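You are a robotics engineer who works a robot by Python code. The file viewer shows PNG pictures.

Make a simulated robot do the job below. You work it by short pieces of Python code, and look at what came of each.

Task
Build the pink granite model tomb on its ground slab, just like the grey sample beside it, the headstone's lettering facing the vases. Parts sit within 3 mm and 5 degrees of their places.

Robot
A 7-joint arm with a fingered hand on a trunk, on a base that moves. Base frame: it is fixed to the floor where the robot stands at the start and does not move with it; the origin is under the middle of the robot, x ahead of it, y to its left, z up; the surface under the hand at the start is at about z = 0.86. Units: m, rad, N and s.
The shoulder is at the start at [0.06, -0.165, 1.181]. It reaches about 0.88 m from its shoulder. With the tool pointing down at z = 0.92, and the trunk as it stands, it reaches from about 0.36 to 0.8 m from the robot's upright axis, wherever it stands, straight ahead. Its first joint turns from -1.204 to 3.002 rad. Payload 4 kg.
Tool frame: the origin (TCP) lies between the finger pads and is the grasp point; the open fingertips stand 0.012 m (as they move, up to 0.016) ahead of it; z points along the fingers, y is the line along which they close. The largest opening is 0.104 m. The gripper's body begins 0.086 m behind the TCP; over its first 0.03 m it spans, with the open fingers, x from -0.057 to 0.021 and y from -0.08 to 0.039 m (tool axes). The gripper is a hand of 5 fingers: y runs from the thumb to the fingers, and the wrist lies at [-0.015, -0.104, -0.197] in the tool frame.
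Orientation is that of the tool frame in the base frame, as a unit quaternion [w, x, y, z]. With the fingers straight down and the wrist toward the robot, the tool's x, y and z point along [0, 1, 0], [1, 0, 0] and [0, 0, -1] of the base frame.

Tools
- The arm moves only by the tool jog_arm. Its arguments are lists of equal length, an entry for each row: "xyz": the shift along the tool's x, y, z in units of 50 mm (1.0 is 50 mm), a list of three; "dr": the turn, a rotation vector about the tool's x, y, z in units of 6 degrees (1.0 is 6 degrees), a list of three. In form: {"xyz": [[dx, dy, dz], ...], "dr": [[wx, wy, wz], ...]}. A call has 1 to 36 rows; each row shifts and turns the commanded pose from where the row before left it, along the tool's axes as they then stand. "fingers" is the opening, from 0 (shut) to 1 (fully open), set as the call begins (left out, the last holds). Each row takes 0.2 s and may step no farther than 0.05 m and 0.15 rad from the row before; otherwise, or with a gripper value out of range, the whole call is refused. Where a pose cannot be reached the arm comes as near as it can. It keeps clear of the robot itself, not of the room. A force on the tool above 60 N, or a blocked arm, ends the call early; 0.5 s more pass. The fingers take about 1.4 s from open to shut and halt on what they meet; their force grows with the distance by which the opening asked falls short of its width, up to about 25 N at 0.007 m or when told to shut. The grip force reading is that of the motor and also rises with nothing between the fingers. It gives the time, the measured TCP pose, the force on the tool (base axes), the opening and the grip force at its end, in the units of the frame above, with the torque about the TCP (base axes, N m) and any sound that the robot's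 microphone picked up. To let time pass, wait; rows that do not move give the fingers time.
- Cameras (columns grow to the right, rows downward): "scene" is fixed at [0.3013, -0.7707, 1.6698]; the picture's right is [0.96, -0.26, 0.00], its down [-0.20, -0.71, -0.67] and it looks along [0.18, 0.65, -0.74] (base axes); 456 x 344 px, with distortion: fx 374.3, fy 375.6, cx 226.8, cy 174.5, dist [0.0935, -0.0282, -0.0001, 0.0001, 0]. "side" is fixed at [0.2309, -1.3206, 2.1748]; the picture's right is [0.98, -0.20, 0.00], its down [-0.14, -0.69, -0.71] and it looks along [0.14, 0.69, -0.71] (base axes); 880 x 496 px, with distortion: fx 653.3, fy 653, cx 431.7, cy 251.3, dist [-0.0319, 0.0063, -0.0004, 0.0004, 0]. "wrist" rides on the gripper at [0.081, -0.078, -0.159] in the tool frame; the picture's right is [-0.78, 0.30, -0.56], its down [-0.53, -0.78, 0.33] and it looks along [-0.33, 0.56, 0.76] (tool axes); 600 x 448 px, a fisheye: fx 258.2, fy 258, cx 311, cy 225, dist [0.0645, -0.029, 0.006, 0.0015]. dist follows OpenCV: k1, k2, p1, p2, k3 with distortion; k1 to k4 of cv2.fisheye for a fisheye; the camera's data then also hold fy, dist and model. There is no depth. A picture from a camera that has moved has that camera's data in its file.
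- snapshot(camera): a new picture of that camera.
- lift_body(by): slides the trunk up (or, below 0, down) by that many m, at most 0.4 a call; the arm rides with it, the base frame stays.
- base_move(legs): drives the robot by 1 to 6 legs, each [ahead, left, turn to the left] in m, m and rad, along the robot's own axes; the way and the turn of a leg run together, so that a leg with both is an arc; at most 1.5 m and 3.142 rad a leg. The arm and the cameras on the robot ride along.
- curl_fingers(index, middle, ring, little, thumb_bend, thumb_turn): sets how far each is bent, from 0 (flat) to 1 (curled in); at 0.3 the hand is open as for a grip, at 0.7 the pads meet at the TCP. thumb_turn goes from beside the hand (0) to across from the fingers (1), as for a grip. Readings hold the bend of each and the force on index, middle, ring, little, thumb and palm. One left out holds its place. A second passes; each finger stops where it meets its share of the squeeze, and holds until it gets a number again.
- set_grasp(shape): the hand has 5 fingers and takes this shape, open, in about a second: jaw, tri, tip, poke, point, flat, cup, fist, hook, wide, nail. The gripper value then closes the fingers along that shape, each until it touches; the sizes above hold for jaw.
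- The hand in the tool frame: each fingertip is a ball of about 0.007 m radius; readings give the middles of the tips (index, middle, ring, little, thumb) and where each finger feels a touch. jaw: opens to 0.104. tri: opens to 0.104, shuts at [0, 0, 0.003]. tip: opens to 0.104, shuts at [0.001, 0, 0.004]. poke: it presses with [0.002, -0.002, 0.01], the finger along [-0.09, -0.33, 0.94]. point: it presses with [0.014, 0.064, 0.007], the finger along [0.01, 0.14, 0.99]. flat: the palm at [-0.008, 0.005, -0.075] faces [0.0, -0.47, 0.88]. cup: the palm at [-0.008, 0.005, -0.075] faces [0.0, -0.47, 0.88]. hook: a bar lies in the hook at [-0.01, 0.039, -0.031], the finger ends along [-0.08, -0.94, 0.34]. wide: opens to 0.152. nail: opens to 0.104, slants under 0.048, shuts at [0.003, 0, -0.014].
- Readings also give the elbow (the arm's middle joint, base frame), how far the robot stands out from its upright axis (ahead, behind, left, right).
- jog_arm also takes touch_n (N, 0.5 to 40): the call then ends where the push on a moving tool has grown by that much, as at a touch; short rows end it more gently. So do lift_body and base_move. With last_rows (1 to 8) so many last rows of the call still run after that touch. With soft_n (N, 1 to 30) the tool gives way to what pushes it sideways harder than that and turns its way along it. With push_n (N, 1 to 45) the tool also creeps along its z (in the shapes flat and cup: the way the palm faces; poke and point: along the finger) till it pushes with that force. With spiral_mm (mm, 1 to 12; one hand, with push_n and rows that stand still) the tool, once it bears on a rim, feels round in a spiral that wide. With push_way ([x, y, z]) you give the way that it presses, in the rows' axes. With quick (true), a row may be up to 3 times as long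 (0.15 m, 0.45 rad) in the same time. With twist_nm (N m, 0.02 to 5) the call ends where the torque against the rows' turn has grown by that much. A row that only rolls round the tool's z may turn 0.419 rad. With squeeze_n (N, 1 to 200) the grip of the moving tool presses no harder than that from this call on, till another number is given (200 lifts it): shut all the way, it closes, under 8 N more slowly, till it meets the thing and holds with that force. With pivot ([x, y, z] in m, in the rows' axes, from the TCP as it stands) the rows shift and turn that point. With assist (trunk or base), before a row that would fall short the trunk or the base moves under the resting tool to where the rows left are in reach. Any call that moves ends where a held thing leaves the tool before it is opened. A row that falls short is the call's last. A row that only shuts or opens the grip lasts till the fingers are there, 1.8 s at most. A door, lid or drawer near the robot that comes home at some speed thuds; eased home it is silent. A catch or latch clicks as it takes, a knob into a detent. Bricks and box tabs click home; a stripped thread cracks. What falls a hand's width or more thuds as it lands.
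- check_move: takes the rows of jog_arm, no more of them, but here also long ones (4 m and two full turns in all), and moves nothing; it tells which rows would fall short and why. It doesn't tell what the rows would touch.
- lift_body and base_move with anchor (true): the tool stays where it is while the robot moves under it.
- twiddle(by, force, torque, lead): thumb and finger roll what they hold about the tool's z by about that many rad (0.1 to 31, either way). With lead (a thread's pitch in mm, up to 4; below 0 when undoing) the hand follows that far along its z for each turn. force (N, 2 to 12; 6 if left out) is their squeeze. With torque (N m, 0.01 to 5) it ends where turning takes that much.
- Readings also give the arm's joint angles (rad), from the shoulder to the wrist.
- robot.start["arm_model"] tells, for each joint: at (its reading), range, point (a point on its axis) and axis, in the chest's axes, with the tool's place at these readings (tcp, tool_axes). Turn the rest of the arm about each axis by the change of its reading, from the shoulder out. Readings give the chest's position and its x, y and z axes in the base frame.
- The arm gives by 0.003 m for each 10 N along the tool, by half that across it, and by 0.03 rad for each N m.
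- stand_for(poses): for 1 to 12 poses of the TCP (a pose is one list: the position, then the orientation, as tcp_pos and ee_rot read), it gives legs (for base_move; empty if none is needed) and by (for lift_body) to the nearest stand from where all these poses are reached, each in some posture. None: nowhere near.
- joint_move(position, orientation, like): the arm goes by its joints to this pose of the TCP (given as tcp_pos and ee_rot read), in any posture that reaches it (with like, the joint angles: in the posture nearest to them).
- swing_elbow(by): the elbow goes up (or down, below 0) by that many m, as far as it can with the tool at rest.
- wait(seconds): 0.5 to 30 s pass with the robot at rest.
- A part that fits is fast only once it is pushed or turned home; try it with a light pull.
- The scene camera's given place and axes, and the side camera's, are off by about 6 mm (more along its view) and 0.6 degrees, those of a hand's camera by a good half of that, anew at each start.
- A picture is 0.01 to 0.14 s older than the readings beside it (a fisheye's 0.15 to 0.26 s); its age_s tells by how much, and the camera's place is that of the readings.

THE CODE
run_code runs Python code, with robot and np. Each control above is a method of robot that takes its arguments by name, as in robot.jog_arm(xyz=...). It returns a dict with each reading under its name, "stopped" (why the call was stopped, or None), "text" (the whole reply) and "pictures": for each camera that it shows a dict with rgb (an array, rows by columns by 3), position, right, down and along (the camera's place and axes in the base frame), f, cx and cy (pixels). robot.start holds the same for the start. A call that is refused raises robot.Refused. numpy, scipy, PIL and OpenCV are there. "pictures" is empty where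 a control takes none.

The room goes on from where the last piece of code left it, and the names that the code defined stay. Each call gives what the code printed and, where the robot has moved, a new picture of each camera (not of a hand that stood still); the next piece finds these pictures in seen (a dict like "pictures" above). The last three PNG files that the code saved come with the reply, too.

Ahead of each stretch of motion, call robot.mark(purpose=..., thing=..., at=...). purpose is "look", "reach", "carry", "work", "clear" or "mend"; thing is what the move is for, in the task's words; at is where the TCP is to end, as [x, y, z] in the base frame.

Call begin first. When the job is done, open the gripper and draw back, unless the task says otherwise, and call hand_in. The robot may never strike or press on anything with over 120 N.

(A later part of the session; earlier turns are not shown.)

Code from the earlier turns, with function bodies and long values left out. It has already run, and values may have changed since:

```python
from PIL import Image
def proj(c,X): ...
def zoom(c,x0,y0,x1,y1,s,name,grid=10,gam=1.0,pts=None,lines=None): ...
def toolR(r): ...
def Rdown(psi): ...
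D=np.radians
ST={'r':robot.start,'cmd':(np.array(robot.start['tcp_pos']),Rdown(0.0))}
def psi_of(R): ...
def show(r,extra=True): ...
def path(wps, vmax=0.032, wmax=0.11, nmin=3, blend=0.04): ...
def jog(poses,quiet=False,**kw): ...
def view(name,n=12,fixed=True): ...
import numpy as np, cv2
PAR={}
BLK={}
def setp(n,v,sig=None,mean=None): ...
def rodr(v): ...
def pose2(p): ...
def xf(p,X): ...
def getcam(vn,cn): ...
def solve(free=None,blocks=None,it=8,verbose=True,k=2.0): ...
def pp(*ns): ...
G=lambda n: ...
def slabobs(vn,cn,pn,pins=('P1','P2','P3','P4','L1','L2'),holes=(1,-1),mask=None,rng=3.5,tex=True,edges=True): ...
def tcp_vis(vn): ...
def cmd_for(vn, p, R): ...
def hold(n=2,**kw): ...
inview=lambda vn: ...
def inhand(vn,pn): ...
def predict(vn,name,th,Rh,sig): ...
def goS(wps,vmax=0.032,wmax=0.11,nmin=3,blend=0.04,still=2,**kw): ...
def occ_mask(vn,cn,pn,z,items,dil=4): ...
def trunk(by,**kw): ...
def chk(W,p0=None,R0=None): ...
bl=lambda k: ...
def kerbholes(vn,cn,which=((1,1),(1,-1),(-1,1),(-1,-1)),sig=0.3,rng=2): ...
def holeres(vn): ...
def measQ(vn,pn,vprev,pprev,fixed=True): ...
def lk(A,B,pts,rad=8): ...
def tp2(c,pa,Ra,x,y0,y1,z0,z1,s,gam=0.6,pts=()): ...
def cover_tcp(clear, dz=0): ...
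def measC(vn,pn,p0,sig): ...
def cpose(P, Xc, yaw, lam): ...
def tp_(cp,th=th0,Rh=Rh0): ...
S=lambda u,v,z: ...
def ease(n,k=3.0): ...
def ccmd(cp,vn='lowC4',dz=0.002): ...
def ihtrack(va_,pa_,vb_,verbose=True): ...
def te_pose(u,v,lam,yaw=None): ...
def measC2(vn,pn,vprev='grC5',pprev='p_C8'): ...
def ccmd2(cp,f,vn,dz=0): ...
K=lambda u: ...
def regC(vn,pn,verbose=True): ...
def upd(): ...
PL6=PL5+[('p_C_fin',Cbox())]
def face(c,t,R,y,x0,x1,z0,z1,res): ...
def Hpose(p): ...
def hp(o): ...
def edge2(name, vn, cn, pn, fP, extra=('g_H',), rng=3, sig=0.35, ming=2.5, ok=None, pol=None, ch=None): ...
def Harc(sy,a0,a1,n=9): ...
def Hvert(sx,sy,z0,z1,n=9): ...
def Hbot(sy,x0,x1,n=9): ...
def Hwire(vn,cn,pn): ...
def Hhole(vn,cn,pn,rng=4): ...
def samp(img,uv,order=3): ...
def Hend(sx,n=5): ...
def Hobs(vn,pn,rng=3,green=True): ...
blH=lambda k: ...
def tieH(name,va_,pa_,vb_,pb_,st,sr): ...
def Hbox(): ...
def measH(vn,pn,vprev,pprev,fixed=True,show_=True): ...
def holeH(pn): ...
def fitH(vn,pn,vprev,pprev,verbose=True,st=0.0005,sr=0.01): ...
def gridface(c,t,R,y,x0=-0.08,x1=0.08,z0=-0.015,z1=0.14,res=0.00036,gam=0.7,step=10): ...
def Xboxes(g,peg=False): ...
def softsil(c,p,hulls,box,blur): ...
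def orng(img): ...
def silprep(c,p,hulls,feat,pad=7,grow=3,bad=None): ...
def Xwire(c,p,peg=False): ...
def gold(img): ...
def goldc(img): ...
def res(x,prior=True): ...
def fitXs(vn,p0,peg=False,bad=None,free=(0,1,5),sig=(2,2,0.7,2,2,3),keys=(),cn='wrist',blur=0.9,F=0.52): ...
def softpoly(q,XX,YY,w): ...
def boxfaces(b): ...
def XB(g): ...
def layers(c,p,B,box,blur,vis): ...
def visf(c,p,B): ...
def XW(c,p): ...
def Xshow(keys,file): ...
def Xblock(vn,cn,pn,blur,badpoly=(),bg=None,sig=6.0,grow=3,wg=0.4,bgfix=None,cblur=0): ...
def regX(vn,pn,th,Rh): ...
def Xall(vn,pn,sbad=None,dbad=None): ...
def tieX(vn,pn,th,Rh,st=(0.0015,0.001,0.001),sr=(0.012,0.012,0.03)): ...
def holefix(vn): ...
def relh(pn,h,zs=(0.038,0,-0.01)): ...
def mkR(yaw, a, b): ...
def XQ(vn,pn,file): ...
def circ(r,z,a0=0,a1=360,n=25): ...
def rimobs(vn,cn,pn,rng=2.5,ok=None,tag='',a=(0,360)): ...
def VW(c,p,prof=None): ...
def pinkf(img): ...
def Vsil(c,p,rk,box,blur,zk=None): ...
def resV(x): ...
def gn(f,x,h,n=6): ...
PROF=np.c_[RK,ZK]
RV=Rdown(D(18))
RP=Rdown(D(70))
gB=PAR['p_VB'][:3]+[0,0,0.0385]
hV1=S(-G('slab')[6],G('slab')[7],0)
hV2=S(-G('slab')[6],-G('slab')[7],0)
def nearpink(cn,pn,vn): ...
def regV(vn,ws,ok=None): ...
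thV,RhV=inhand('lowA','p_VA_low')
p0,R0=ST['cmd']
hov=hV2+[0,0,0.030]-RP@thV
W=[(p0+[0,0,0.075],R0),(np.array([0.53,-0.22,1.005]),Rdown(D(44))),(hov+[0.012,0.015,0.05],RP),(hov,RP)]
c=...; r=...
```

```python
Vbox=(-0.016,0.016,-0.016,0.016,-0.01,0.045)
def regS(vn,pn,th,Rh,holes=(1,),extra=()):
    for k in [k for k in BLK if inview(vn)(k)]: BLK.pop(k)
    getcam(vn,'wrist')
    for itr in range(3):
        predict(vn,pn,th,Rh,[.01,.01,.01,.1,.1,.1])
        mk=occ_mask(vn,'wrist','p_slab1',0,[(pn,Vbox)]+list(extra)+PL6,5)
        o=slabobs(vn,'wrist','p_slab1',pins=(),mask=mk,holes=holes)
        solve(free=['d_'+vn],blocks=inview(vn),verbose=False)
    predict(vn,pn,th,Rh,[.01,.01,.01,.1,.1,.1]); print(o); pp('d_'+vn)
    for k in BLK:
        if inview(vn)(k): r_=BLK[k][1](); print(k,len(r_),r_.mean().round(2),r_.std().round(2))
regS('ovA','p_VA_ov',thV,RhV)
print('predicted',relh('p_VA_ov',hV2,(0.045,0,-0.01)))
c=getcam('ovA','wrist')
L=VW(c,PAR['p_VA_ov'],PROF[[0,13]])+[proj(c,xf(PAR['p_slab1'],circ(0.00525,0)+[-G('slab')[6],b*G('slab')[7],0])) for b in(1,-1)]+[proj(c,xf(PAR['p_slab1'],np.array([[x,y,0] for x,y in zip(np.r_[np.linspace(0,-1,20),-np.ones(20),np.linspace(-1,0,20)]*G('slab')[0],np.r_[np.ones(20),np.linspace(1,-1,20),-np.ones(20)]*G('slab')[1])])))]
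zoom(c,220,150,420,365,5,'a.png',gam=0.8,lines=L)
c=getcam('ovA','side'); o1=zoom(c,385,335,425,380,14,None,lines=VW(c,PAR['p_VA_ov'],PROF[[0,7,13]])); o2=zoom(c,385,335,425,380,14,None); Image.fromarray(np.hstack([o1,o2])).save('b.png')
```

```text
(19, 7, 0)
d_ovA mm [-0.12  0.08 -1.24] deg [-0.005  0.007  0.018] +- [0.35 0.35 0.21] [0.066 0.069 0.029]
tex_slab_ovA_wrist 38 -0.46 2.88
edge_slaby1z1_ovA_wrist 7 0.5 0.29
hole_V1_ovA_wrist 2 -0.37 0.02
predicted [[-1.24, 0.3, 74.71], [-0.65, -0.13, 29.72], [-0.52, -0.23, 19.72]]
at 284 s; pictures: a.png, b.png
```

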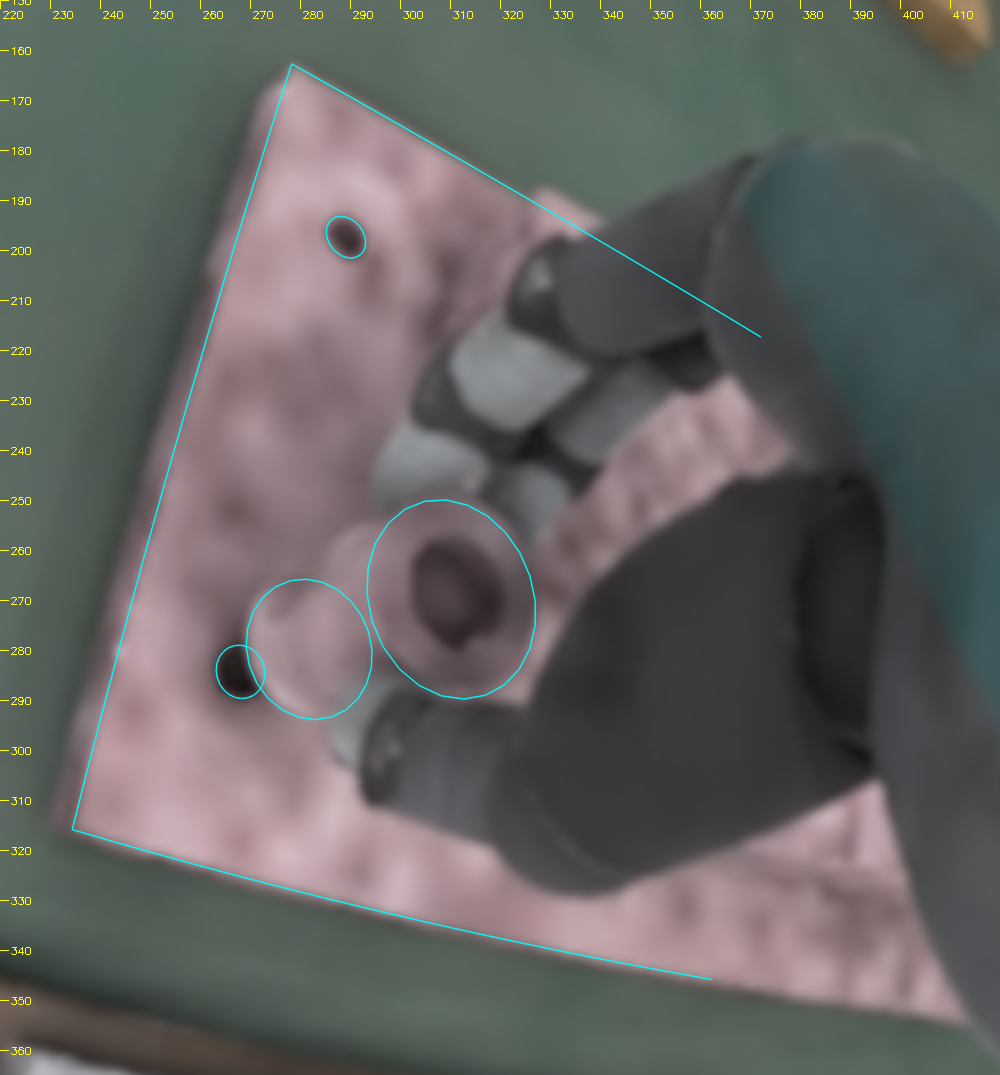

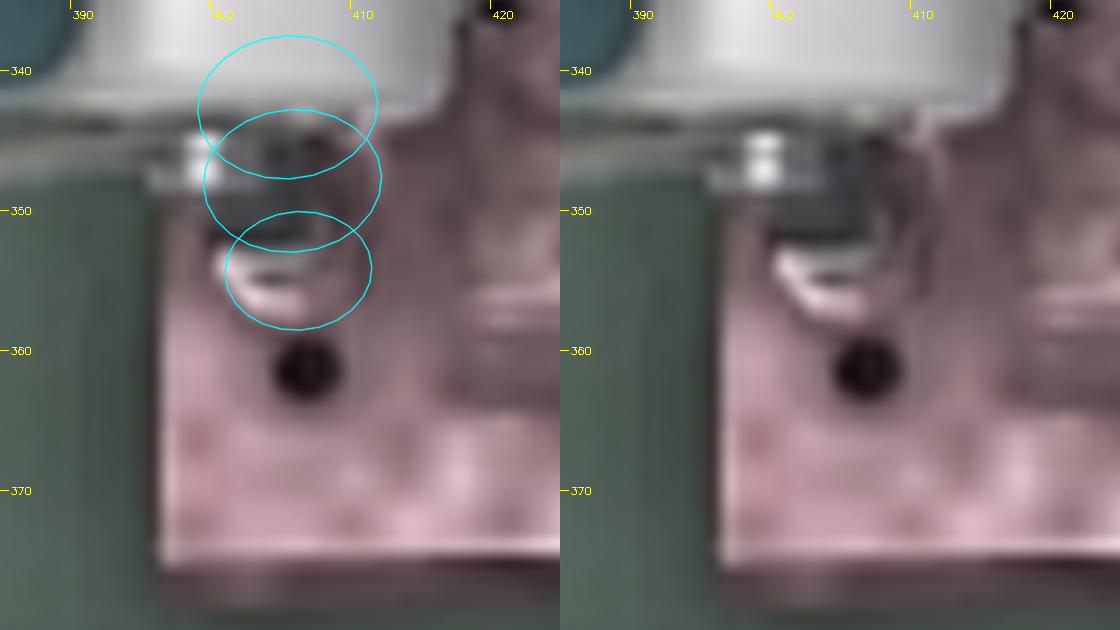

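```python
def radial(vn,pn,r,z,angs,rng=3.0,pol=None):
    c=getcam(vn,'wrist'); img=c['rgb'].astype(np.float32); t,R=pose2(PAR[pn]); pa,Ra=tcp_vis(vn); out=[]
    for a in angs:
        d=Ra@np.array([np.cos(D(a)),np.sin(D(a)),0]); d=R.T@d; d[2]=0; d/=np.linalg.norm(d); s=np.arange(-rng-1,rng+1.01,0.125)*1e-3; pr=0
        for da in(-4,0,4):
            dd=rodr(np.array([0,0,D(da)]))@d; q=proj(c,xf(PAR[pn],(r+s)[:,None]*dd+[0,0,z])); pr=pr+samp(img,q[None])[0]/3
        g=pr[8:]-pr[:-8]; m=np.linalg.norm(g,axis=1) if pol is None else pol*g.mean(1); ss=s[4:-4]; k=int(np.argmax(m))
        if k<2 or k>len(m)-3: out.append((a,np.nan,m[k])); continue
        lo=k;hi=k
        while lo>0 and m[lo-1]>0.6*m[k]: lo-=1
        while hi<len(m)-1 and m[hi+1]>0.6*m[k]: hi+=1
        w=m[lo:hi+1]-0.6*m[k]; out.append((a,ss[lo:hi+1]@w/w.sum()*1e3,m[k]))
    return np.array(out)
np.set_printoptions(linewidth=200,suppress=True)
setp('p_VA_gr',PAR['p_VA'].copy(),[.01,.01,.01,.1,.1,.1])
for nm,r_,z_,angs,pol in(('foot',0.0125,0.0,np.arange(-130,50,15),None),('outer',0.015,0.045,np.arange(0,360,20),None),('inner',0.008,0.045,np.arange(0,360,20),1)):
    print(nm,'ang ',np.array(angs))
    for vn,pn in(('hovA','p_VA'),('lowA','p_VA_low'),('grA','p_VA_gr'),('ovA','p_VA_ov')):
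        o=radial(vn,pn,r_,z_,angs,pol=pol); print('  ',vn,' '.join('%5.1f'%x for x in o[:,1]),'|',' '.join('%d'%x for x in o[:,2]))
```

```text
foot ang  [-130 -115 -100  -85  -70  -55  -40  -25  -10    5   20   35]
   hovA   0.4  -0.0  -0.2  -0.3  -0.4   0.4   0.6   0.9   0.4   0.0   nan   nan | 7 12 17 16 12 8 14 13 13 16 17 25
   lowA   0.1  -0.1  -0.0   1.0   1.7   0.4   0.8   2.7   2.0   0.3   0.4   0.5 | 27 22 16 7 8 6 8 10 7 11 12 14
   grA  -0.1  -0.3  -0.6  -0.9   0.1   0.0   0.2   2.7   2.6   0.4   0.4   0.7 | 17 23 21 12 7 6 5 10 8 9 14 17
   ovA  -1.4  -2.7  -0.6  -0.7  -0.6  -0.3  -0.2  -0.1  -0.0   0.4   0.7   nan | 7 10 23 43 57 78 79 63 55 45 28 2
outer ang  [  0  20  40  60  80 100 120 140 160 180 200 220 240 260 280 300 320 340]
   hovA   0.1   0.0   0.5   0.4   0.3   0.2  -0.0  -0.0  -0.2  -0.0   1.1  -0.2   0.5   0.1  -0.3   0.3  -0.1   0.1 | 38 13 7 31 32 30 19 12 15 24 18 37 30 10 28 21 17 32
   lowA   0.5   0.4   0.5   0.2   2.1   1.6  -0.2  -0.5  -0.8   nan  -0.5   1.9  -0.7   0.3  -0.1   0.2   0.1  -0.1 | 5 9 4 4 8 8 10 19 15 19 21 38 30 16 20 18 7 2
   grA  -0.4   3.0   2.3   2.2   nan   1.5   nan   0.3  -0.1   3.0   nan   1.4  -0.2  -0.1  -2.1   2.9  -1.5  -1.1 | 10 6 14 12 8 15 10 19 14 33 26 42 67 72 19 9 29 28
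   ovA   nan   0.4   2.2   nan   2.8   1.2   0.5   1.9   0.1   nan   nan   2.0   0.4   0.5  -1.5  -0.7  -1.5  -1.0 | 7 21 14 20 19 33 12 7 34 61 49 41 36 28 24 13 22 12
inner ang  [  0  20  40  60  80 100 120 140 160 180 200 220 240 260 280 300 320 340]
   hovA   0.9   0.6   0.7   0.6   0.6   0.7   0.7   0.6   0.5   0.3   0.3   0.3   0.4   0.6   0.7   0.6   0.6   0.5 | 14 12 13 16 17 17 16 15 15 17 20 20 19 18 16 14 11 12
   lowA   1.2   1.1   0.2  -0.4   0.3   0.5   0.4   0.3   0.2  -0.0  -0.0   0.0   0.0   0.4   0.8   1.0   1.0   0.9 | 10 9 7 7 9 13 10 9 14 17 21 20 19 16 12 7 6 9
   grA   0.9   1.7   1.4   0.6   0.3   1.9   1.8   1.1   0.4  -0.0  -0.6  -1.2  -1.3   nan  -0.9  -1.5  -2.3  -2.5 | 3 5 6 7 5 5 6 10 13 18 20 16 13 12 9 3 2 1
   ovA   0.3   0.8   1.0   1.0   1.5   1.7   1.6   1.3   0.8   0.7  -0.2  -1.4  -0.6  -0.5  -0.8  -0.4  -0.2  -0.2 | 24 28 24 17 15 19 12 10 10 12 15 22 15 18 21 19 16 22
at 284 s; pictures: none, as the robot has not moved
```

```python
z_before=ST['r']['tcp_pos'][2]
r=trunk(-0.033,touch_n=3.5)
print('went',(z_before-r['tcp_pos'][2])*1000)
r=robot.wait(seconds=0.5); ST['r']=r; show(r)
view('dnA')
thV1=thV+[0.0001,0.0007,0]
regS('dnA','p_VA_dn',thV1,RhV); print('predicted',relh('p_VA_dn',hV2,(0.045,0,-0.01)))
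c=getcam('dnA','wrist')
zoom(c,230,220,350,330,9,'a.png',gam=0.7,lines=VW(c,PAR['p_VA_dn'],PROF[[0,13]]),pts=proj(c,hV2[None]))
c=getcam('dnA','side'); o1=zoom(c,385,335,425,380,14,None,lines=VW(c,np.r_[hV2,0,0,0],PROF[[0,7,13]])); o2=zoom(c,385,335,425,380,14,None); Image.fromarray(np.hstack([o1,o2])).save('b.png')
```

```text
t 286.9 stopped the force on the tool changed by as much as was asked; the commanded pose is now the measured one tcp [0.3639, -0.3984, 0.9144] psi 69.60 zaxis [ 0.0077 -0.0136 -0.9999] | err mm [-0.2  0.2 -2.4] deg [-0.78 -0.44 -0.39]
  F [-0.1, -1.0, 0.5] T [-0.02, 0.02, 0.0] w 0.0232 gf 13.9 ff [7.2, 6.5, 0.0, 0.1, 13.7, 0.1]
   fingertips: [[0.0092, 0.018, 0.0032], [-0.0093, 0.0183, 0.0026], [-0.0244, -0.004, -0.0647], [-0.0372, -0.0048, -0.0713], [0.0, -0.0197, 0.0028]]
   touch: [[0.0077, 0.0137, 0.0033], [-0.0068, 0.0125, 0.0033], -, -, [0.0001, -0.0139, 0.0026]]
   joint angles: [1.08, 1.676, -1.501, 1.772, 2.234, -0.955, -1.471]
   elbow: [0.0447, -0.5046, 1.2438]
   chest position: [0.002, -0.005, 1.2368]
   stopped: the force on the tool changed by as much as was asked; the commanded pose is now the measured one
went 28.000000000000025
t 287.4 stopped None tcp [0.3638, -0.3983, 0.9145] psi 69.60 zaxis [ 0.0077 -0.0136 -0.9999] | err mm [-0.3  0.3 -2.3] deg [-0.78 -0.44 -0.39]
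  F [0.0, 0.1, 0.7] T [0.02, 0.01, 0.01] w 0.0228 gf 14.0 ff [6.8, 7.0, 0.0, 0.0, 13.8, 0.0]
   mean force: [-0.61, -0.54, 0.28]
   fingertips: [[0.0092, 0.018, 0.0032], [-0.0093, 0.0183, 0.0026], [-0.0244, -0.004, -0.0647], [-0.0372, -0.0048, -0.0713], [0.0, -0.0197, 0.0028]]
   touch: [[0.0077, 0.014, 0.0027], [-0.007, 0.0134, 0.0028], -, -, [-0.0003, -0.0132, 0.0026]]
   joint angles: [1.08, 1.676, -1.501, 1.772, 2.234, -0.955, -1.471]
   elbow: [0.0447, -0.5046, 1.2438]
   chest position: [0.0019, -0.005, 1.2368]
dnA cam in tool [ 0.0807 -0.077  -0.159 ]
(13, 7, 0)
d_dnA mm [-0.34  0.5  -1.25] deg [-0.05   0.026 -0.02 ] +- [0.42 0.39 0.25] [0.076 0.087 0.034]
tex_slab_dnA_wrist 26 -0.13 2.36
edge_slaby1z1_dnA_wrist 7 0.66 0.32
hole_V1_dnA_wrist 2 -0.48 0.03
predicted [[-1.02, 0.75, 45.02], [-0.48, 0.24, 0.03], [-0.37, 0.12, -9.97]]
at 287 s; pictures: scene, wrist, side, a.png, b.png
```

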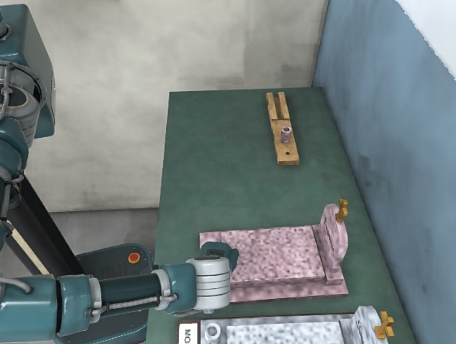

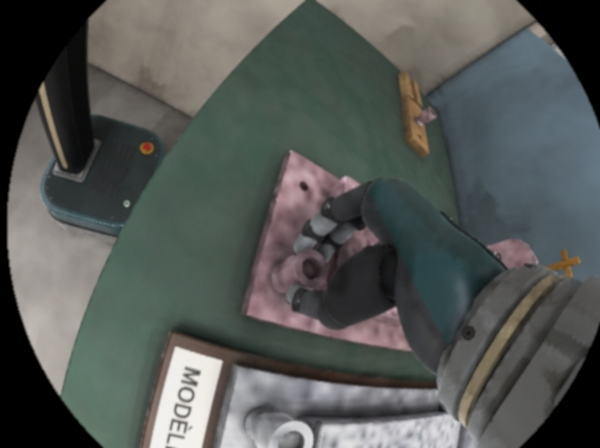

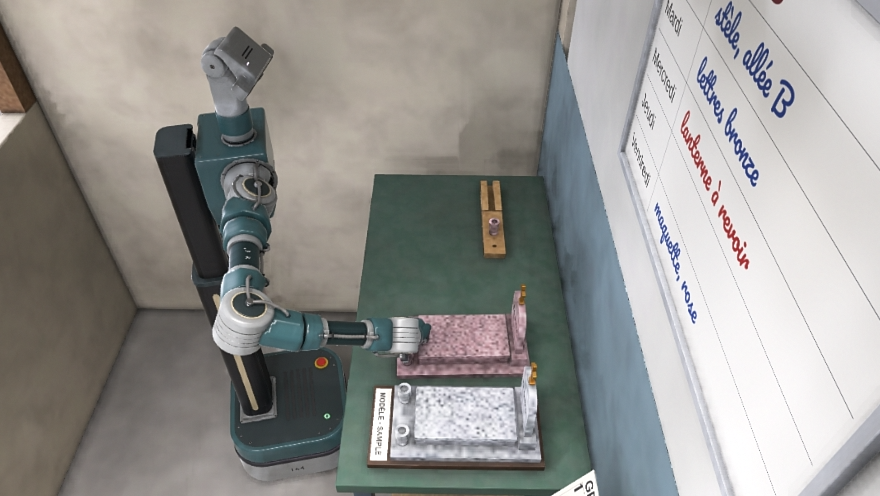

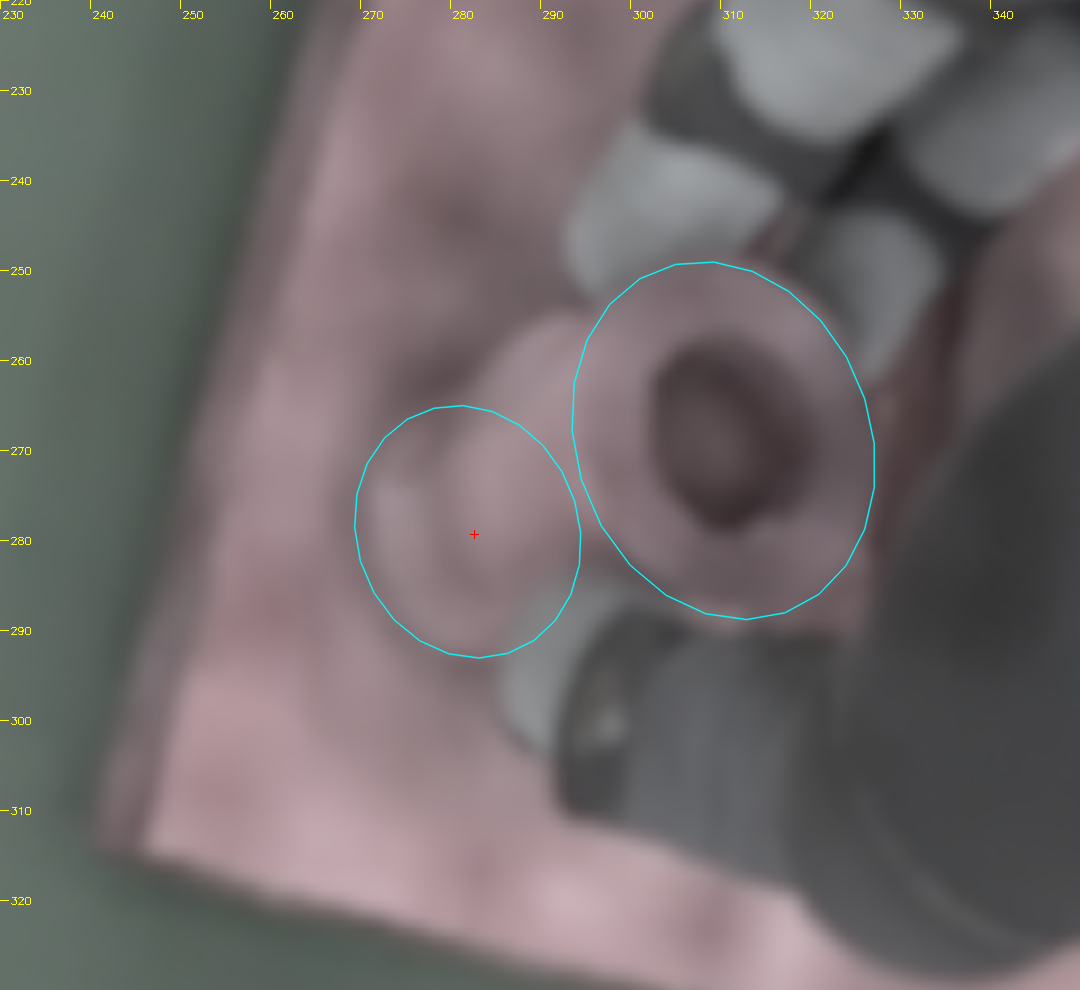

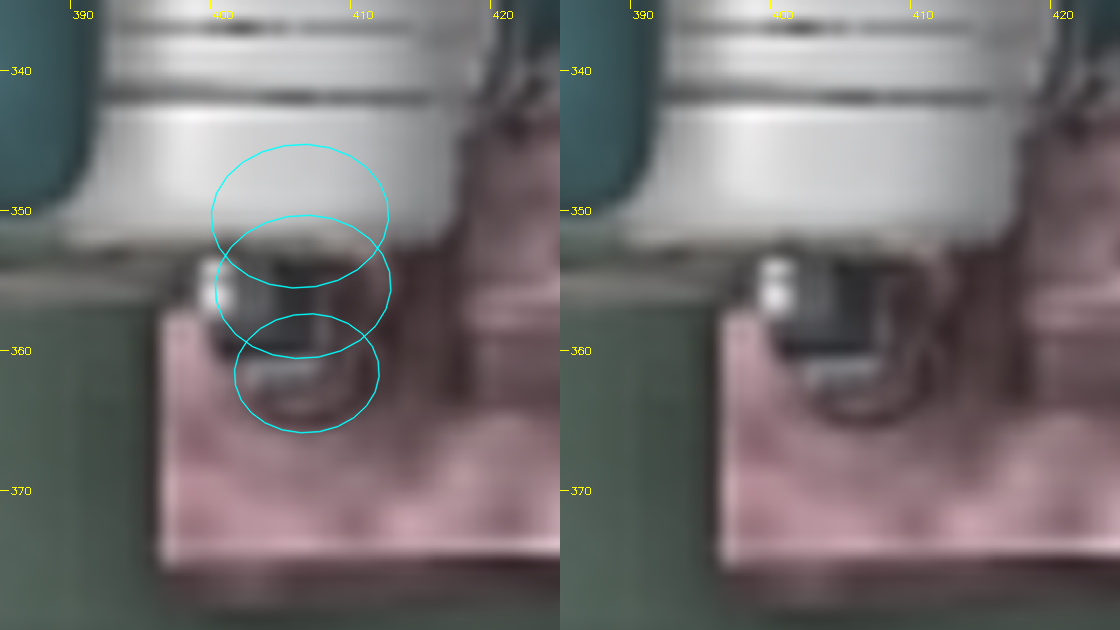

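```python
ST['cmd']=(np.array(ST['r']['tcp_pos']),toolR(ST['r']))
p0,R0=ST['cmd']
hovB=PAR['p_VB'][:3]+[0,0,0.0355+0.044]-RV@np.array([-0.0007,0.0022,0])
W=[(p0+[0,0,0.062],R0),(np.array([0.47,-0.27,1.0]),Rdown(D(52))),(hovB+[-0.012,-0.012,0.04],RV),(hovB,RV)]
P=path(W,vmax=0.034,blend=0.03); print(np.array([np.r_[q[0],psi_of(q[1])] for q in P]).round(3)); t=chk(P+[(hovB-[0,0,0.042],RV)]); print(t)
if t.startswith('every'):
    robot.mark(purpose='clear',thing='vase',at=(p0+[0,0,0.06]).round(4).tolist())
    r=hold(3,fingers=0.43,quiet=True); print(r['gripper_width'],r['contact_force'],r['stopped'])
    robot.mark(purpose='reach',thing='vase',at=gB.round(4).tolist())
    r=jog(P+[P[-1]]*5)
    view('hovB')
    regV('hovB','B',ok=lambda q:q[1]<296)
    nB=PAR['p_VB'][:3]+[0,0,0.0355]
    pa,Ra=tcp_vis('hovB'); print(pa,psi_of(Ra),Ra[:,2],((nB-pa)@Ra*1000).round(2))
    c=getcam('hovB','wrist'); zoom(c,220,210,370,350,7,'a.png',gam=0.7,lines=VW(c,PAR['p_VB'],PROF[[0,1,7,13]]))
    c=getcam('hovB','scene'); o1=zoom(c,190,230,240,310,11,None,lines=VW(c,np.r_[hV2,0,0,0],PROF[[0,13]])); c=getcam('hovB','side'); o2=zoom(c,385,325,435,405,11,None,lines=VW(c,np.r_[hV2,0,0,0],PROF[[0,13]])); Image.fromarray(np.hstack([o1,o2])).save('b.png')
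```

```text
[[ 0.364 -0.398  0.926 69.602]
 [ 0.364 -0.398  0.948 69.6  ]
 [ 0.37  -0.391  0.973 68.544]
 [ 0.388 -0.369  0.982 65.6  ]
 [ 0.409 -0.344  0.987 62.104]
 [ 0.43  -0.318  0.991 58.607]
 [ 0.451 -0.293  0.996 55.11 ]
 [ 0.472 -0.267  0.999 51.621]
 [ 0.493 -0.241  1.    48.15 ]
 [ 0.514 -0.215  1.    44.684]
 [ 0.535 -0.189  1.    41.219]
 [ 0.556 -0.163  1.    37.753]
 [ 0.577 -0.137  1.    34.287]
 [ 0.598 -0.111  1.    30.822]
 [ 0.619 -0.085  1.    27.356]
 [ 0.64  -0.059  1.    23.89 ]
 [ 0.661 -0.033  1.    20.425]
 [ 0.678 -0.012  0.989 18.163]
 [ 0.684 -0.006  0.97  18.   ]
 [ 0.687 -0.002  0.96  18.   ]]
every row is in reach
0.0438 [0.3, 0.1, 0.4] None
t 294.5 stopped None tcp [0.6879, -0.0023, 0.9595] psi 18.07 zaxis [-0.0028 -0.0004 -1.    ] | err mm [ 0.6  0.1 -0.2] deg [-0.03  0.16  0.07]
  F [-0.3, 0.1, -0.2] T [0.03, 0.01, 0.01] w 0.0438 gf 0.0 ff [0.1, 0.0, 0.0, 0.1, 0.0, 0.1]
   mean force: [-0.16, -0.01, -0.31]
   fingertips: [[0.0093, 0.0286, 0.0038], [-0.0088, 0.0293, 0.0045], [-0.0251, -0.0069, -0.0562], [-0.0366, -0.0085, -0.0626], [-0.0002, -0.0298, 0.0027]]
   joint angles: [1.318, 0.407, -1.401, 1.309, 0.942, -1.042, 0.674]
   elbow: [0.3696, -0.2823, 1.1603]
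   joints allow a turn about the tool's z of: [1.745, -1.222]
   chest position: [0.0048, -0.0024, 1.2393]
hovB cam in tool [ 0.0821 -0.0791 -0.159 ]
d_hovB mm [-0.38  0.07  1.39] deg [-0.004 -0.016 -0.008] +- [0.41 0.42 0.64] [0.102 0.102 0.114]
edge_VoVB_hovB_wrist 22 -0.15 0.77
edge_ViVB_hovB_wrist 25 -0.62 0.26
[ 0.68711052 -0.00131071  0.95811857] 18.058750324743784 [-0.0031667   0.001438   -0.99999395] [-1.94  2.16 42.36]
at 295 s; pictures: scene, wrist, side, a.png, b.png
```

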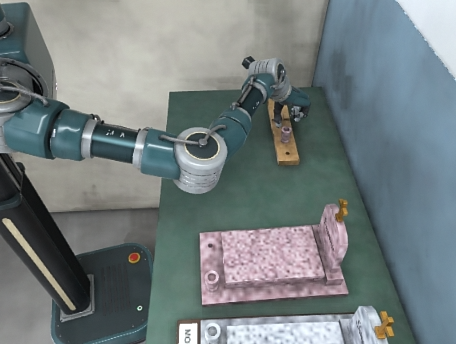

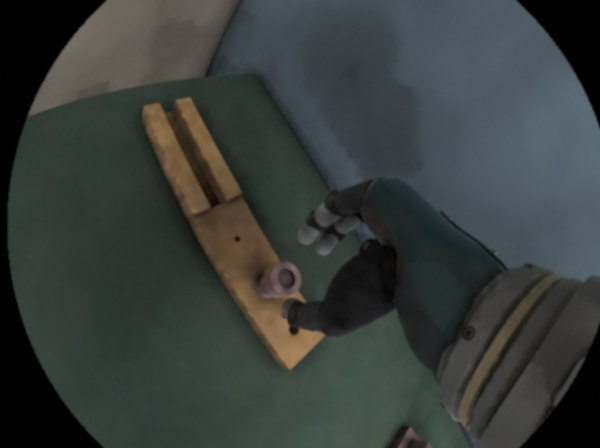

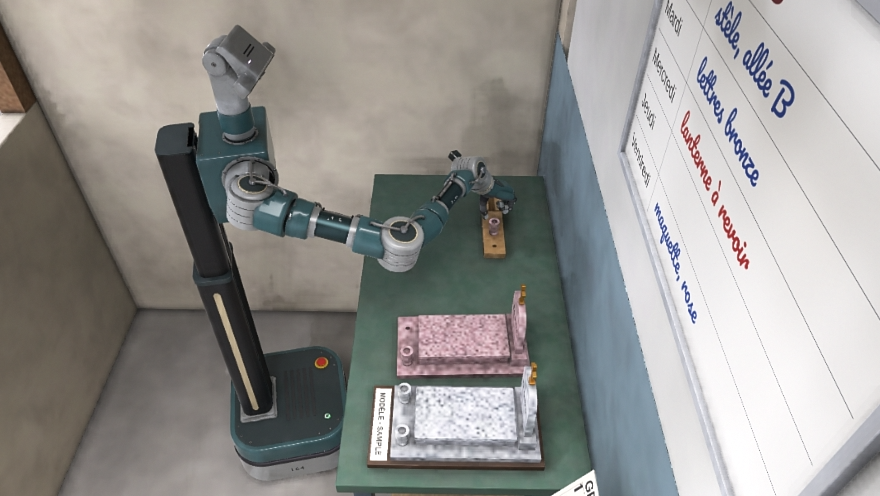

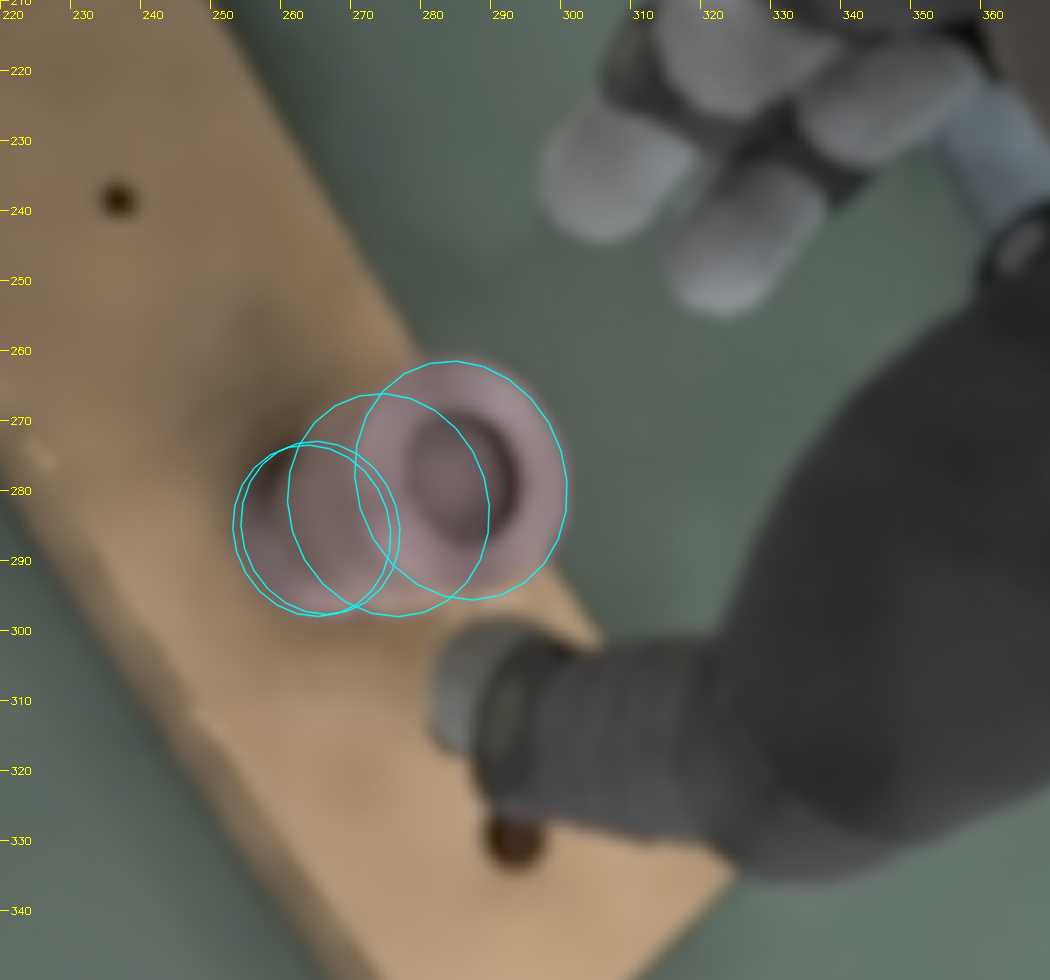

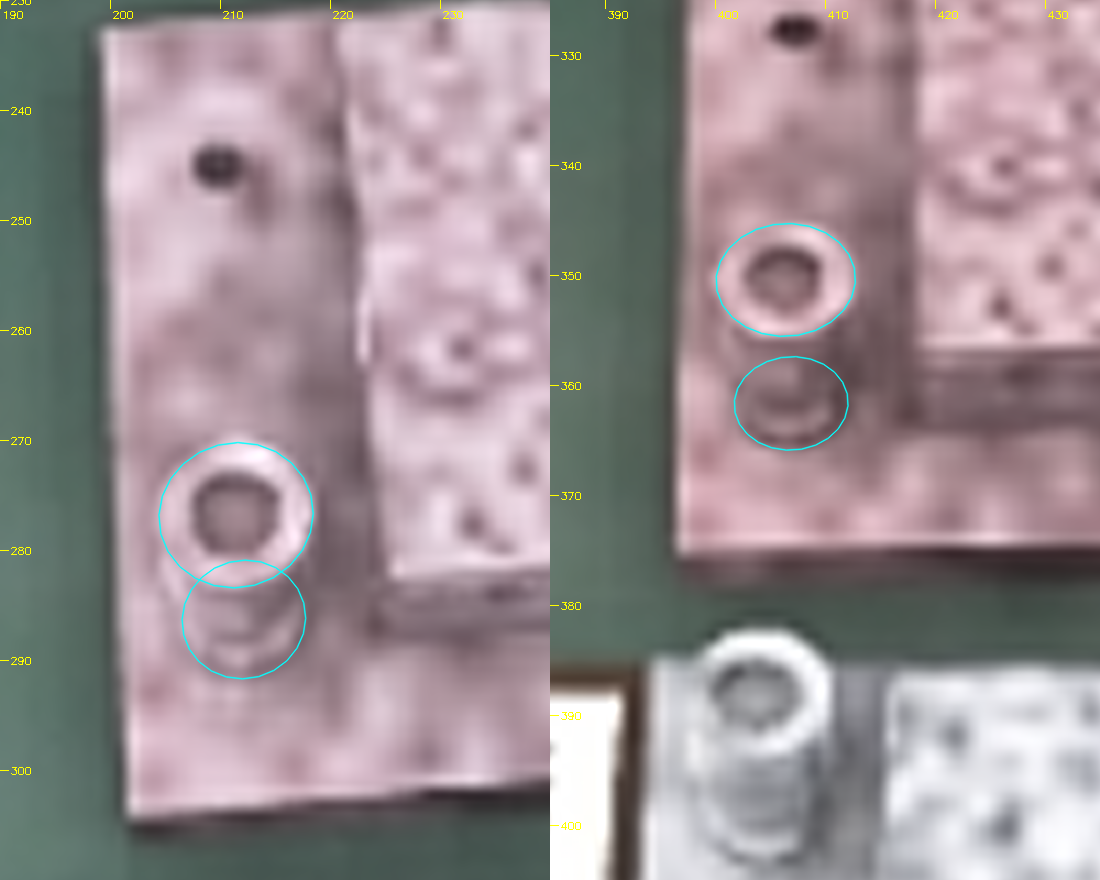

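```python
tgt=nB-RV@np.array([-0.0006,0.0021,0.0032])
w=cmd_for('hovB',tgt,RV); print(w[0]-ST['cmd'][0])
r=goS([w],vmax=0.015,still=4)
view('lowB')
regV('lowB','B',ok=lambda q:q[1]<285 and q[0]<325)
pa,Ra=tcp_vis('lowB'); e=((nB-pa)@Ra*1000); print(pa,psi_of(Ra),Ra[:,2],e.round(2))
c=getcam('lowB','wrist'); zoom(c,250,220,350,320,10,'a.png',gam=0.6,lines=VW(c,PAR['p_VB'],PROF[[0,13]]))
if abs(e[0]+0.6)<1.5 and abs(e[1]-2.1)<1.5 and abs(e[2]-2.5)<2:
    r=hold(4,fingers=0.0,squeeze_n=14)
    view('grB'); getcam('grB','wrist'); PAR['d_grB']=PAR['d_lowB'].copy(); c=getcam('grB','wrist')
    zoom(c,250,220,350,320,10,'b.png',gam=0.6,lines=VW(c,PAR['p_VB'],PROF[[0,13]]))
```

```text
[ 0.00033614 -0.00119539 -0.03917473]
t 296.4 stopped None tcp [0.6879, -0.0045, 0.9195] psi 18.07 zaxis [-0.0028 -0.0004 -1.    ] | err mm [ 0.2 -0.9 -1.1] deg [0.06 0.34 0.13]
  F [-0.8, -0.3, 0.4] T [-0.02, 0.01, 0.02] w 0.0438 gf 0.1 ff [0.0, 0.0, 0.0, 0.1, 0.0, 0.0]
   mean force: [0.31, -0.08, 0.09]
   fingertips: [[0.0093, 0.0286, 0.0038], [-0.0088, 0.0293, 0.0045], [-0.0251, -0.0069, -0.0562], [-0.0366, -0.0085, -0.0626], [-0.0002, -0.0298, 0.0027]]
   joint angles: [1.276, 0.398, -1.442, 1.271, 0.915, -0.969, 0.686]
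   elbow: [0.3681, -0.2792, 1.1479]
   joints allow a turn about the tool's z of: [1.571, -1.222]
   chest position: [0.0044, -0.0025, 1.2366]
lowB cam in tool [ 0.0821 -0.0778 -0.1602]
d_lowB mm [-0.96 -0.03  2.04] deg [ 0.007 -0.087  0.015] +- [0.36 0.37 0.69] [0.105 0.105 0.114]
edge_VoVB_lowB_wrist 9 -0.01 0.85
edge_ViVB_lowB_wrist 25 -0.52 0.35
[ 0.68834526 -0.00262478  0.91840314] 18.008960232089446 [-0.00377197  0.00283295 -0.99998887] [-0.22  1.29  2.65]
t 298.6 stopped None tcp [0.6879, -0.0046, 0.9195] psi 18.07 zaxis [-0.0028 -0.0004 -1.    ] | err mm [ 0.2 -1.  -1.1] deg [0.06 0.34 0.13]
  F [-0.3, 1.2, -0.4] T [-0.01, -0.02, 0.01] w 0.0225 gf 13.9 ff [6.4, 7.7, 0.0, 0.0, 13.7, 0.0]
   mean force: [0.18, 0.13, 0.06]
   fingertips: [[0.0085, 0.0197, 0.0044], [-0.0092, 0.0186, 0.0035], [-0.0248, -0.0064, -0.0627], [-0.0354, -0.0066, -0.069], [-0.0001, -0.0186, 0.0028]]
   touch: [[0.0064, 0.015, 0.0046], [-0.0077, 0.0155, 0.004], -, -, [0.0001, -0.0136, 0.0036]]
   joint angles: [1.276, 0.398, -1.442, 1.271, 0.913, -0.969, 0.686]
   elbow: [0.3681, -0.2792, 1.1479]
   joints allow a turn about the tool's z of: [1.571, -1.222]
   chest position: [0.0044, -0.0025, 1.2366]
grB cam in tool [ 0.0822 -0.0778 -0.1601]
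at 299 s; pictures: scene, wrist, side, a.png, b.png
```

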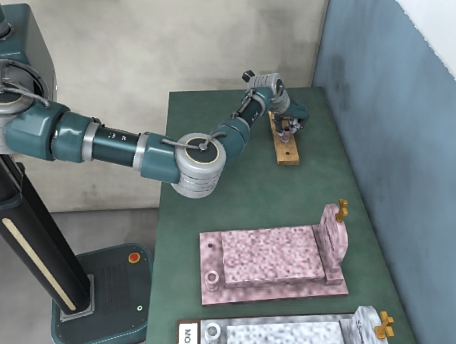

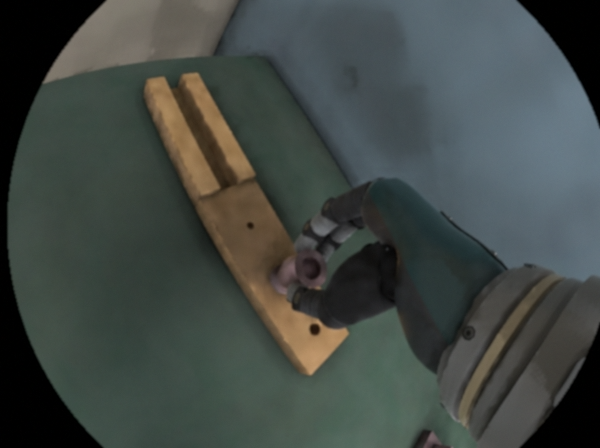

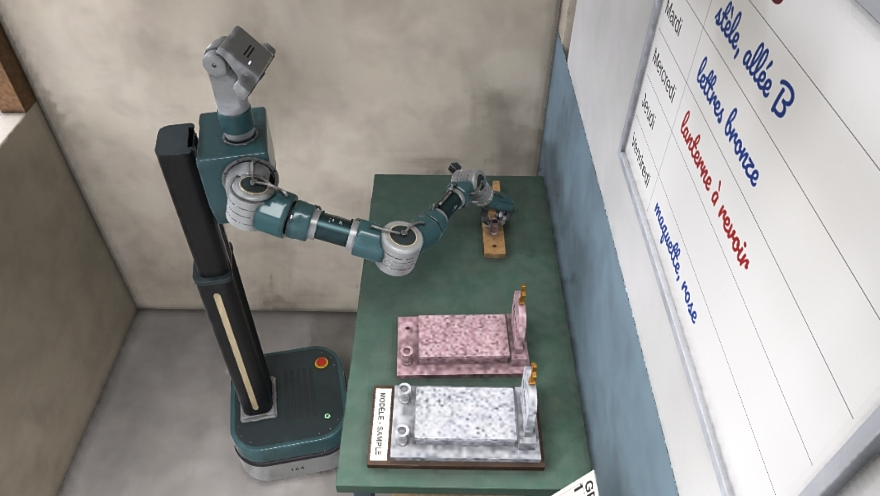

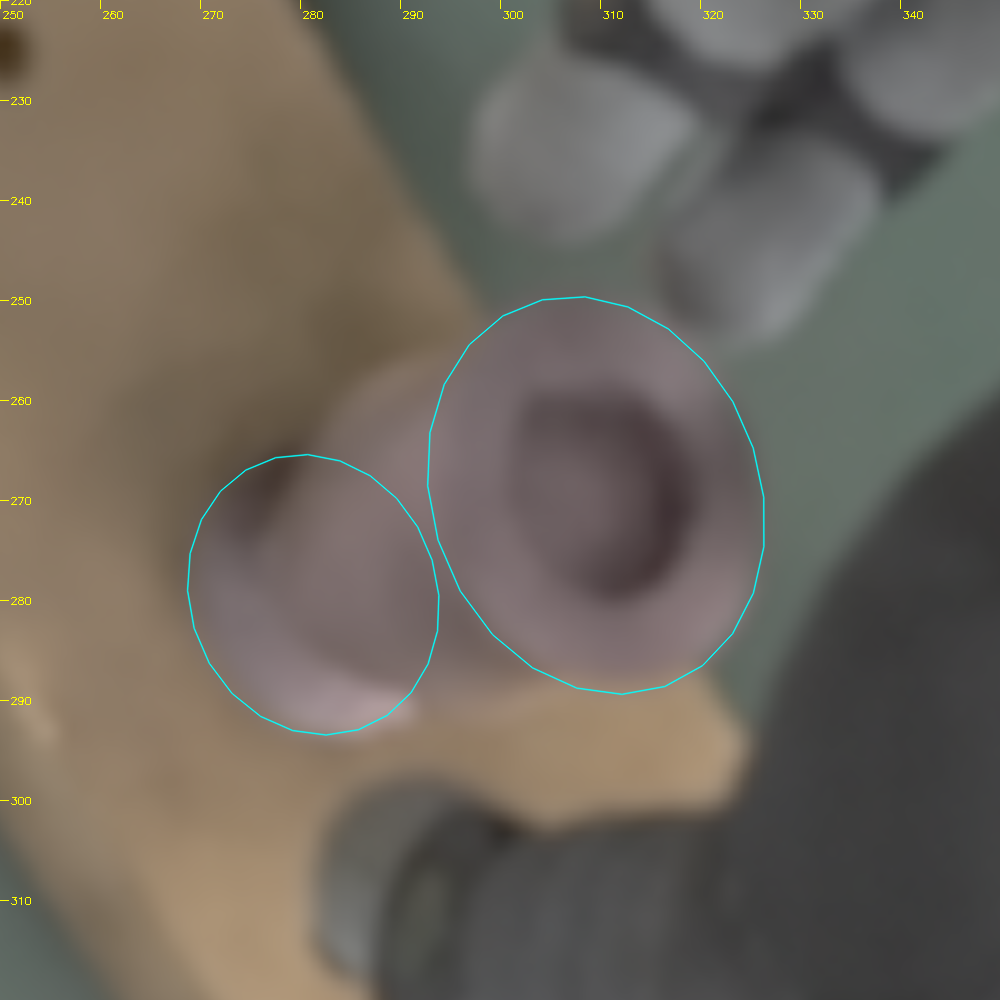

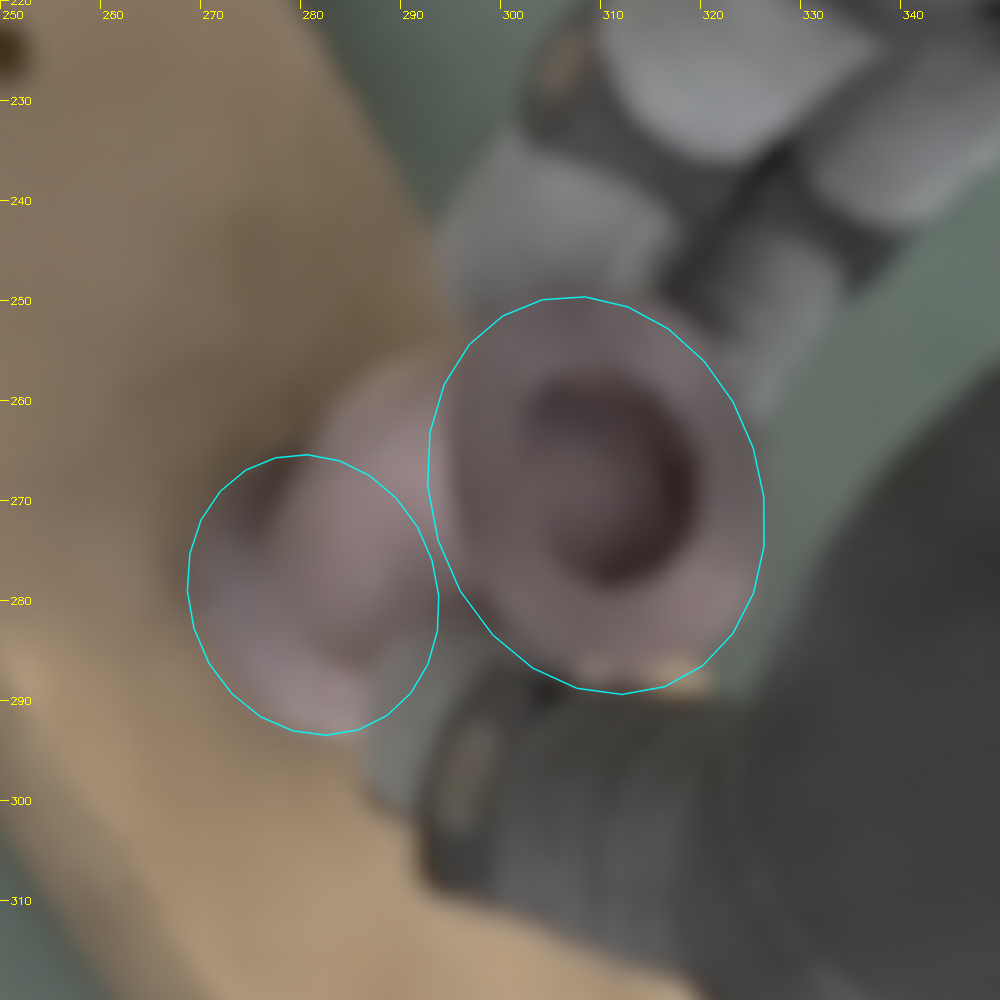

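```python
thB=np.array([-0.0006,0.0018,0.0378])
p0,R0=ST['cmd']
hov=hV1+[0,0,0.030]-RP@thB
hc=hov+[0.0015,0.0,0.0]
W=[(p0+[0,0,0.07],R0),(np.array([0.54,-0.15,1.0]),Rdown(D(44))),(hc+[0.012,0.015,0.05],RP),(hc,RP)]
robot.mark(purpose='carry',thing='vase',at=(hov-[0,0,0.030]).round(4).tolist())
r=jog([(p0+[0,0,z],R0) for z in(0.003,0.008,0.013,0.018,0.023)],touch_n=7)
if not r['stopped'] and r['grip_force']>10:
    r=goS(W,vmax=0.034,still=5)
    view('ovB')
    setp('p_VA_fin',np.r_[hV2,0,0,0],[.003,.003,.003,.05,.05,.001])
    regS('ovB','p_VB_ov',thB,RhV,holes=(),extra=[('p_VA_fin',Vbox)])
    print('predicted',relh('p_VB_ov',hV1,(0.045,0,-0.01)))
    c=getcam('ovB','wrist')
    L=VW(c,PAR['p_VB_ov'],PROF[[0,13]])+[proj(c,xf(PAR['p_slab1'],circ(0.00525,0)+[-G('slab')[6],G('slab')[7],0]))]+VW(c,PAR['p_VA_fin'],PROF[[0,13]])+[proj(c,xf(PAR['p_slab1'],np.array([[x,y,0] for x,y in zip(np.r_[np.linspace(0,-1,20),-np.ones(20),np.linspace(-1,0,20)]*G('slab')[0],np.r_[np.ones(20),np.linspace(1,-1,20),-np.ones(20)]*G('slab')[1])])))]
    zoom(c,190,210,390,440,5,'a.png',gam=0.8,lines=L)
    zoom(c,230,220,350,330,9,'b.png',gam=0.7,lines=L[:3])
```

```text
t 300.1 stopped None tcp [0.6887, -0.0036, 0.9415] psi 17.98 zaxis [-0.0032  0.0024 -1.    ] | err mm [ 1.   0.  -2.1] deg [0.22 0.37 0.04]
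  F [-0.3, -0.2, -0.1] T [0.05, -0.02, 0.01] w 0.0225 gf 14.1 ff [6.4, 7.4, 0.1, 0.0, 13.6, 0.1]
   fingertips: [[0.0085, 0.0197, 0.0044], [-0.0092, 0.0186, 0.0035], [-0.025, -0.0054, -0.0645], [-0.0369, -0.0064, -0.0703], [-0.0001, -0.0186, 0.0028]]
   touch: [[0.0067, 0.0149, 0.0037], [-0.0073, 0.0151, 0.0038], -, -, [0.0007, -0.0131, 0.0033]]
   joint angles: [1.306, 0.407, -1.422, 1.293, 0.937, -1.009, 0.675]
   elbow: [0.3689, -0.2829, 1.1535]
   joints allow a turn about the tool's z of: [1.745, -1.222]
   chest position: [0.0045, -0.0025, 1.2366]
t 304.7 stopped None tcp [0.3873, -0.2986, 0.9437] psi 69.83 zaxis [-0.0013  0.0043 -1.    ] | err mm [ 2.8 -1.7 -1.3] deg [ 0.25  0.07 -0.17]
  F [0.0, 0.1, 0.4] T [0.04, 0.0, 0.0] w 0.021 gf 13.8 ff [5.0, 7.4, 0.0, 0.1, 12.6, 0.0]
   mean force: [-0.05, 0.0, -0.56]
   fingertips: [[0.0087, 0.0182, 0.0037], [-0.0092, 0.0186, 0.0035], [-0.025, -0.0054, -0.0645], [-0.0369, -0.0064, -0.0703], [-0.001, -0.0194, 0.0037]]
   touch: [[0.0059, 0.0139, 0.0047], [-0.0078, 0.0139, 0.0031], -, -, [-0.0009, -0.0143, 0.0027]]
   joint angles: [1.004, 1.581, -1.314, 1.984, 2.033, -0.89, -1.08]
   elbow: [0.0763, -0.5067, 1.2349]
   joints allow a turn about the tool's z of: [3.142, -2.618]
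   chest position: [0.0011, -0.0047, 1.2393]
ovB cam in tool [ 0.0821 -0.0773 -0.1582]
(5, 38, 0)
d_ovB mm [ 1.   -0.31 -1.44] deg [ 0.023 -0.008 -0.086] +- [0.34 0.33 0.26] [0.071 0.072 0.062]
tex_slab_ovB_wrist 10 0.16 1.56
edge_slaby0z1_ovB_wrist 31 0.02 0.36
edge_slaby1z1_ovB_wrist 6 -0.26 0.32
edge_slabx1z1_ovB_wrist 1 0.37 0.0
predicted [[3.47, -0.63, 74.49], [3.59, -0.56, 29.49], [3.62, -0.55, 19.49]]
at 305 s; pictures: scene, wrist, side, a.png, b.png
```

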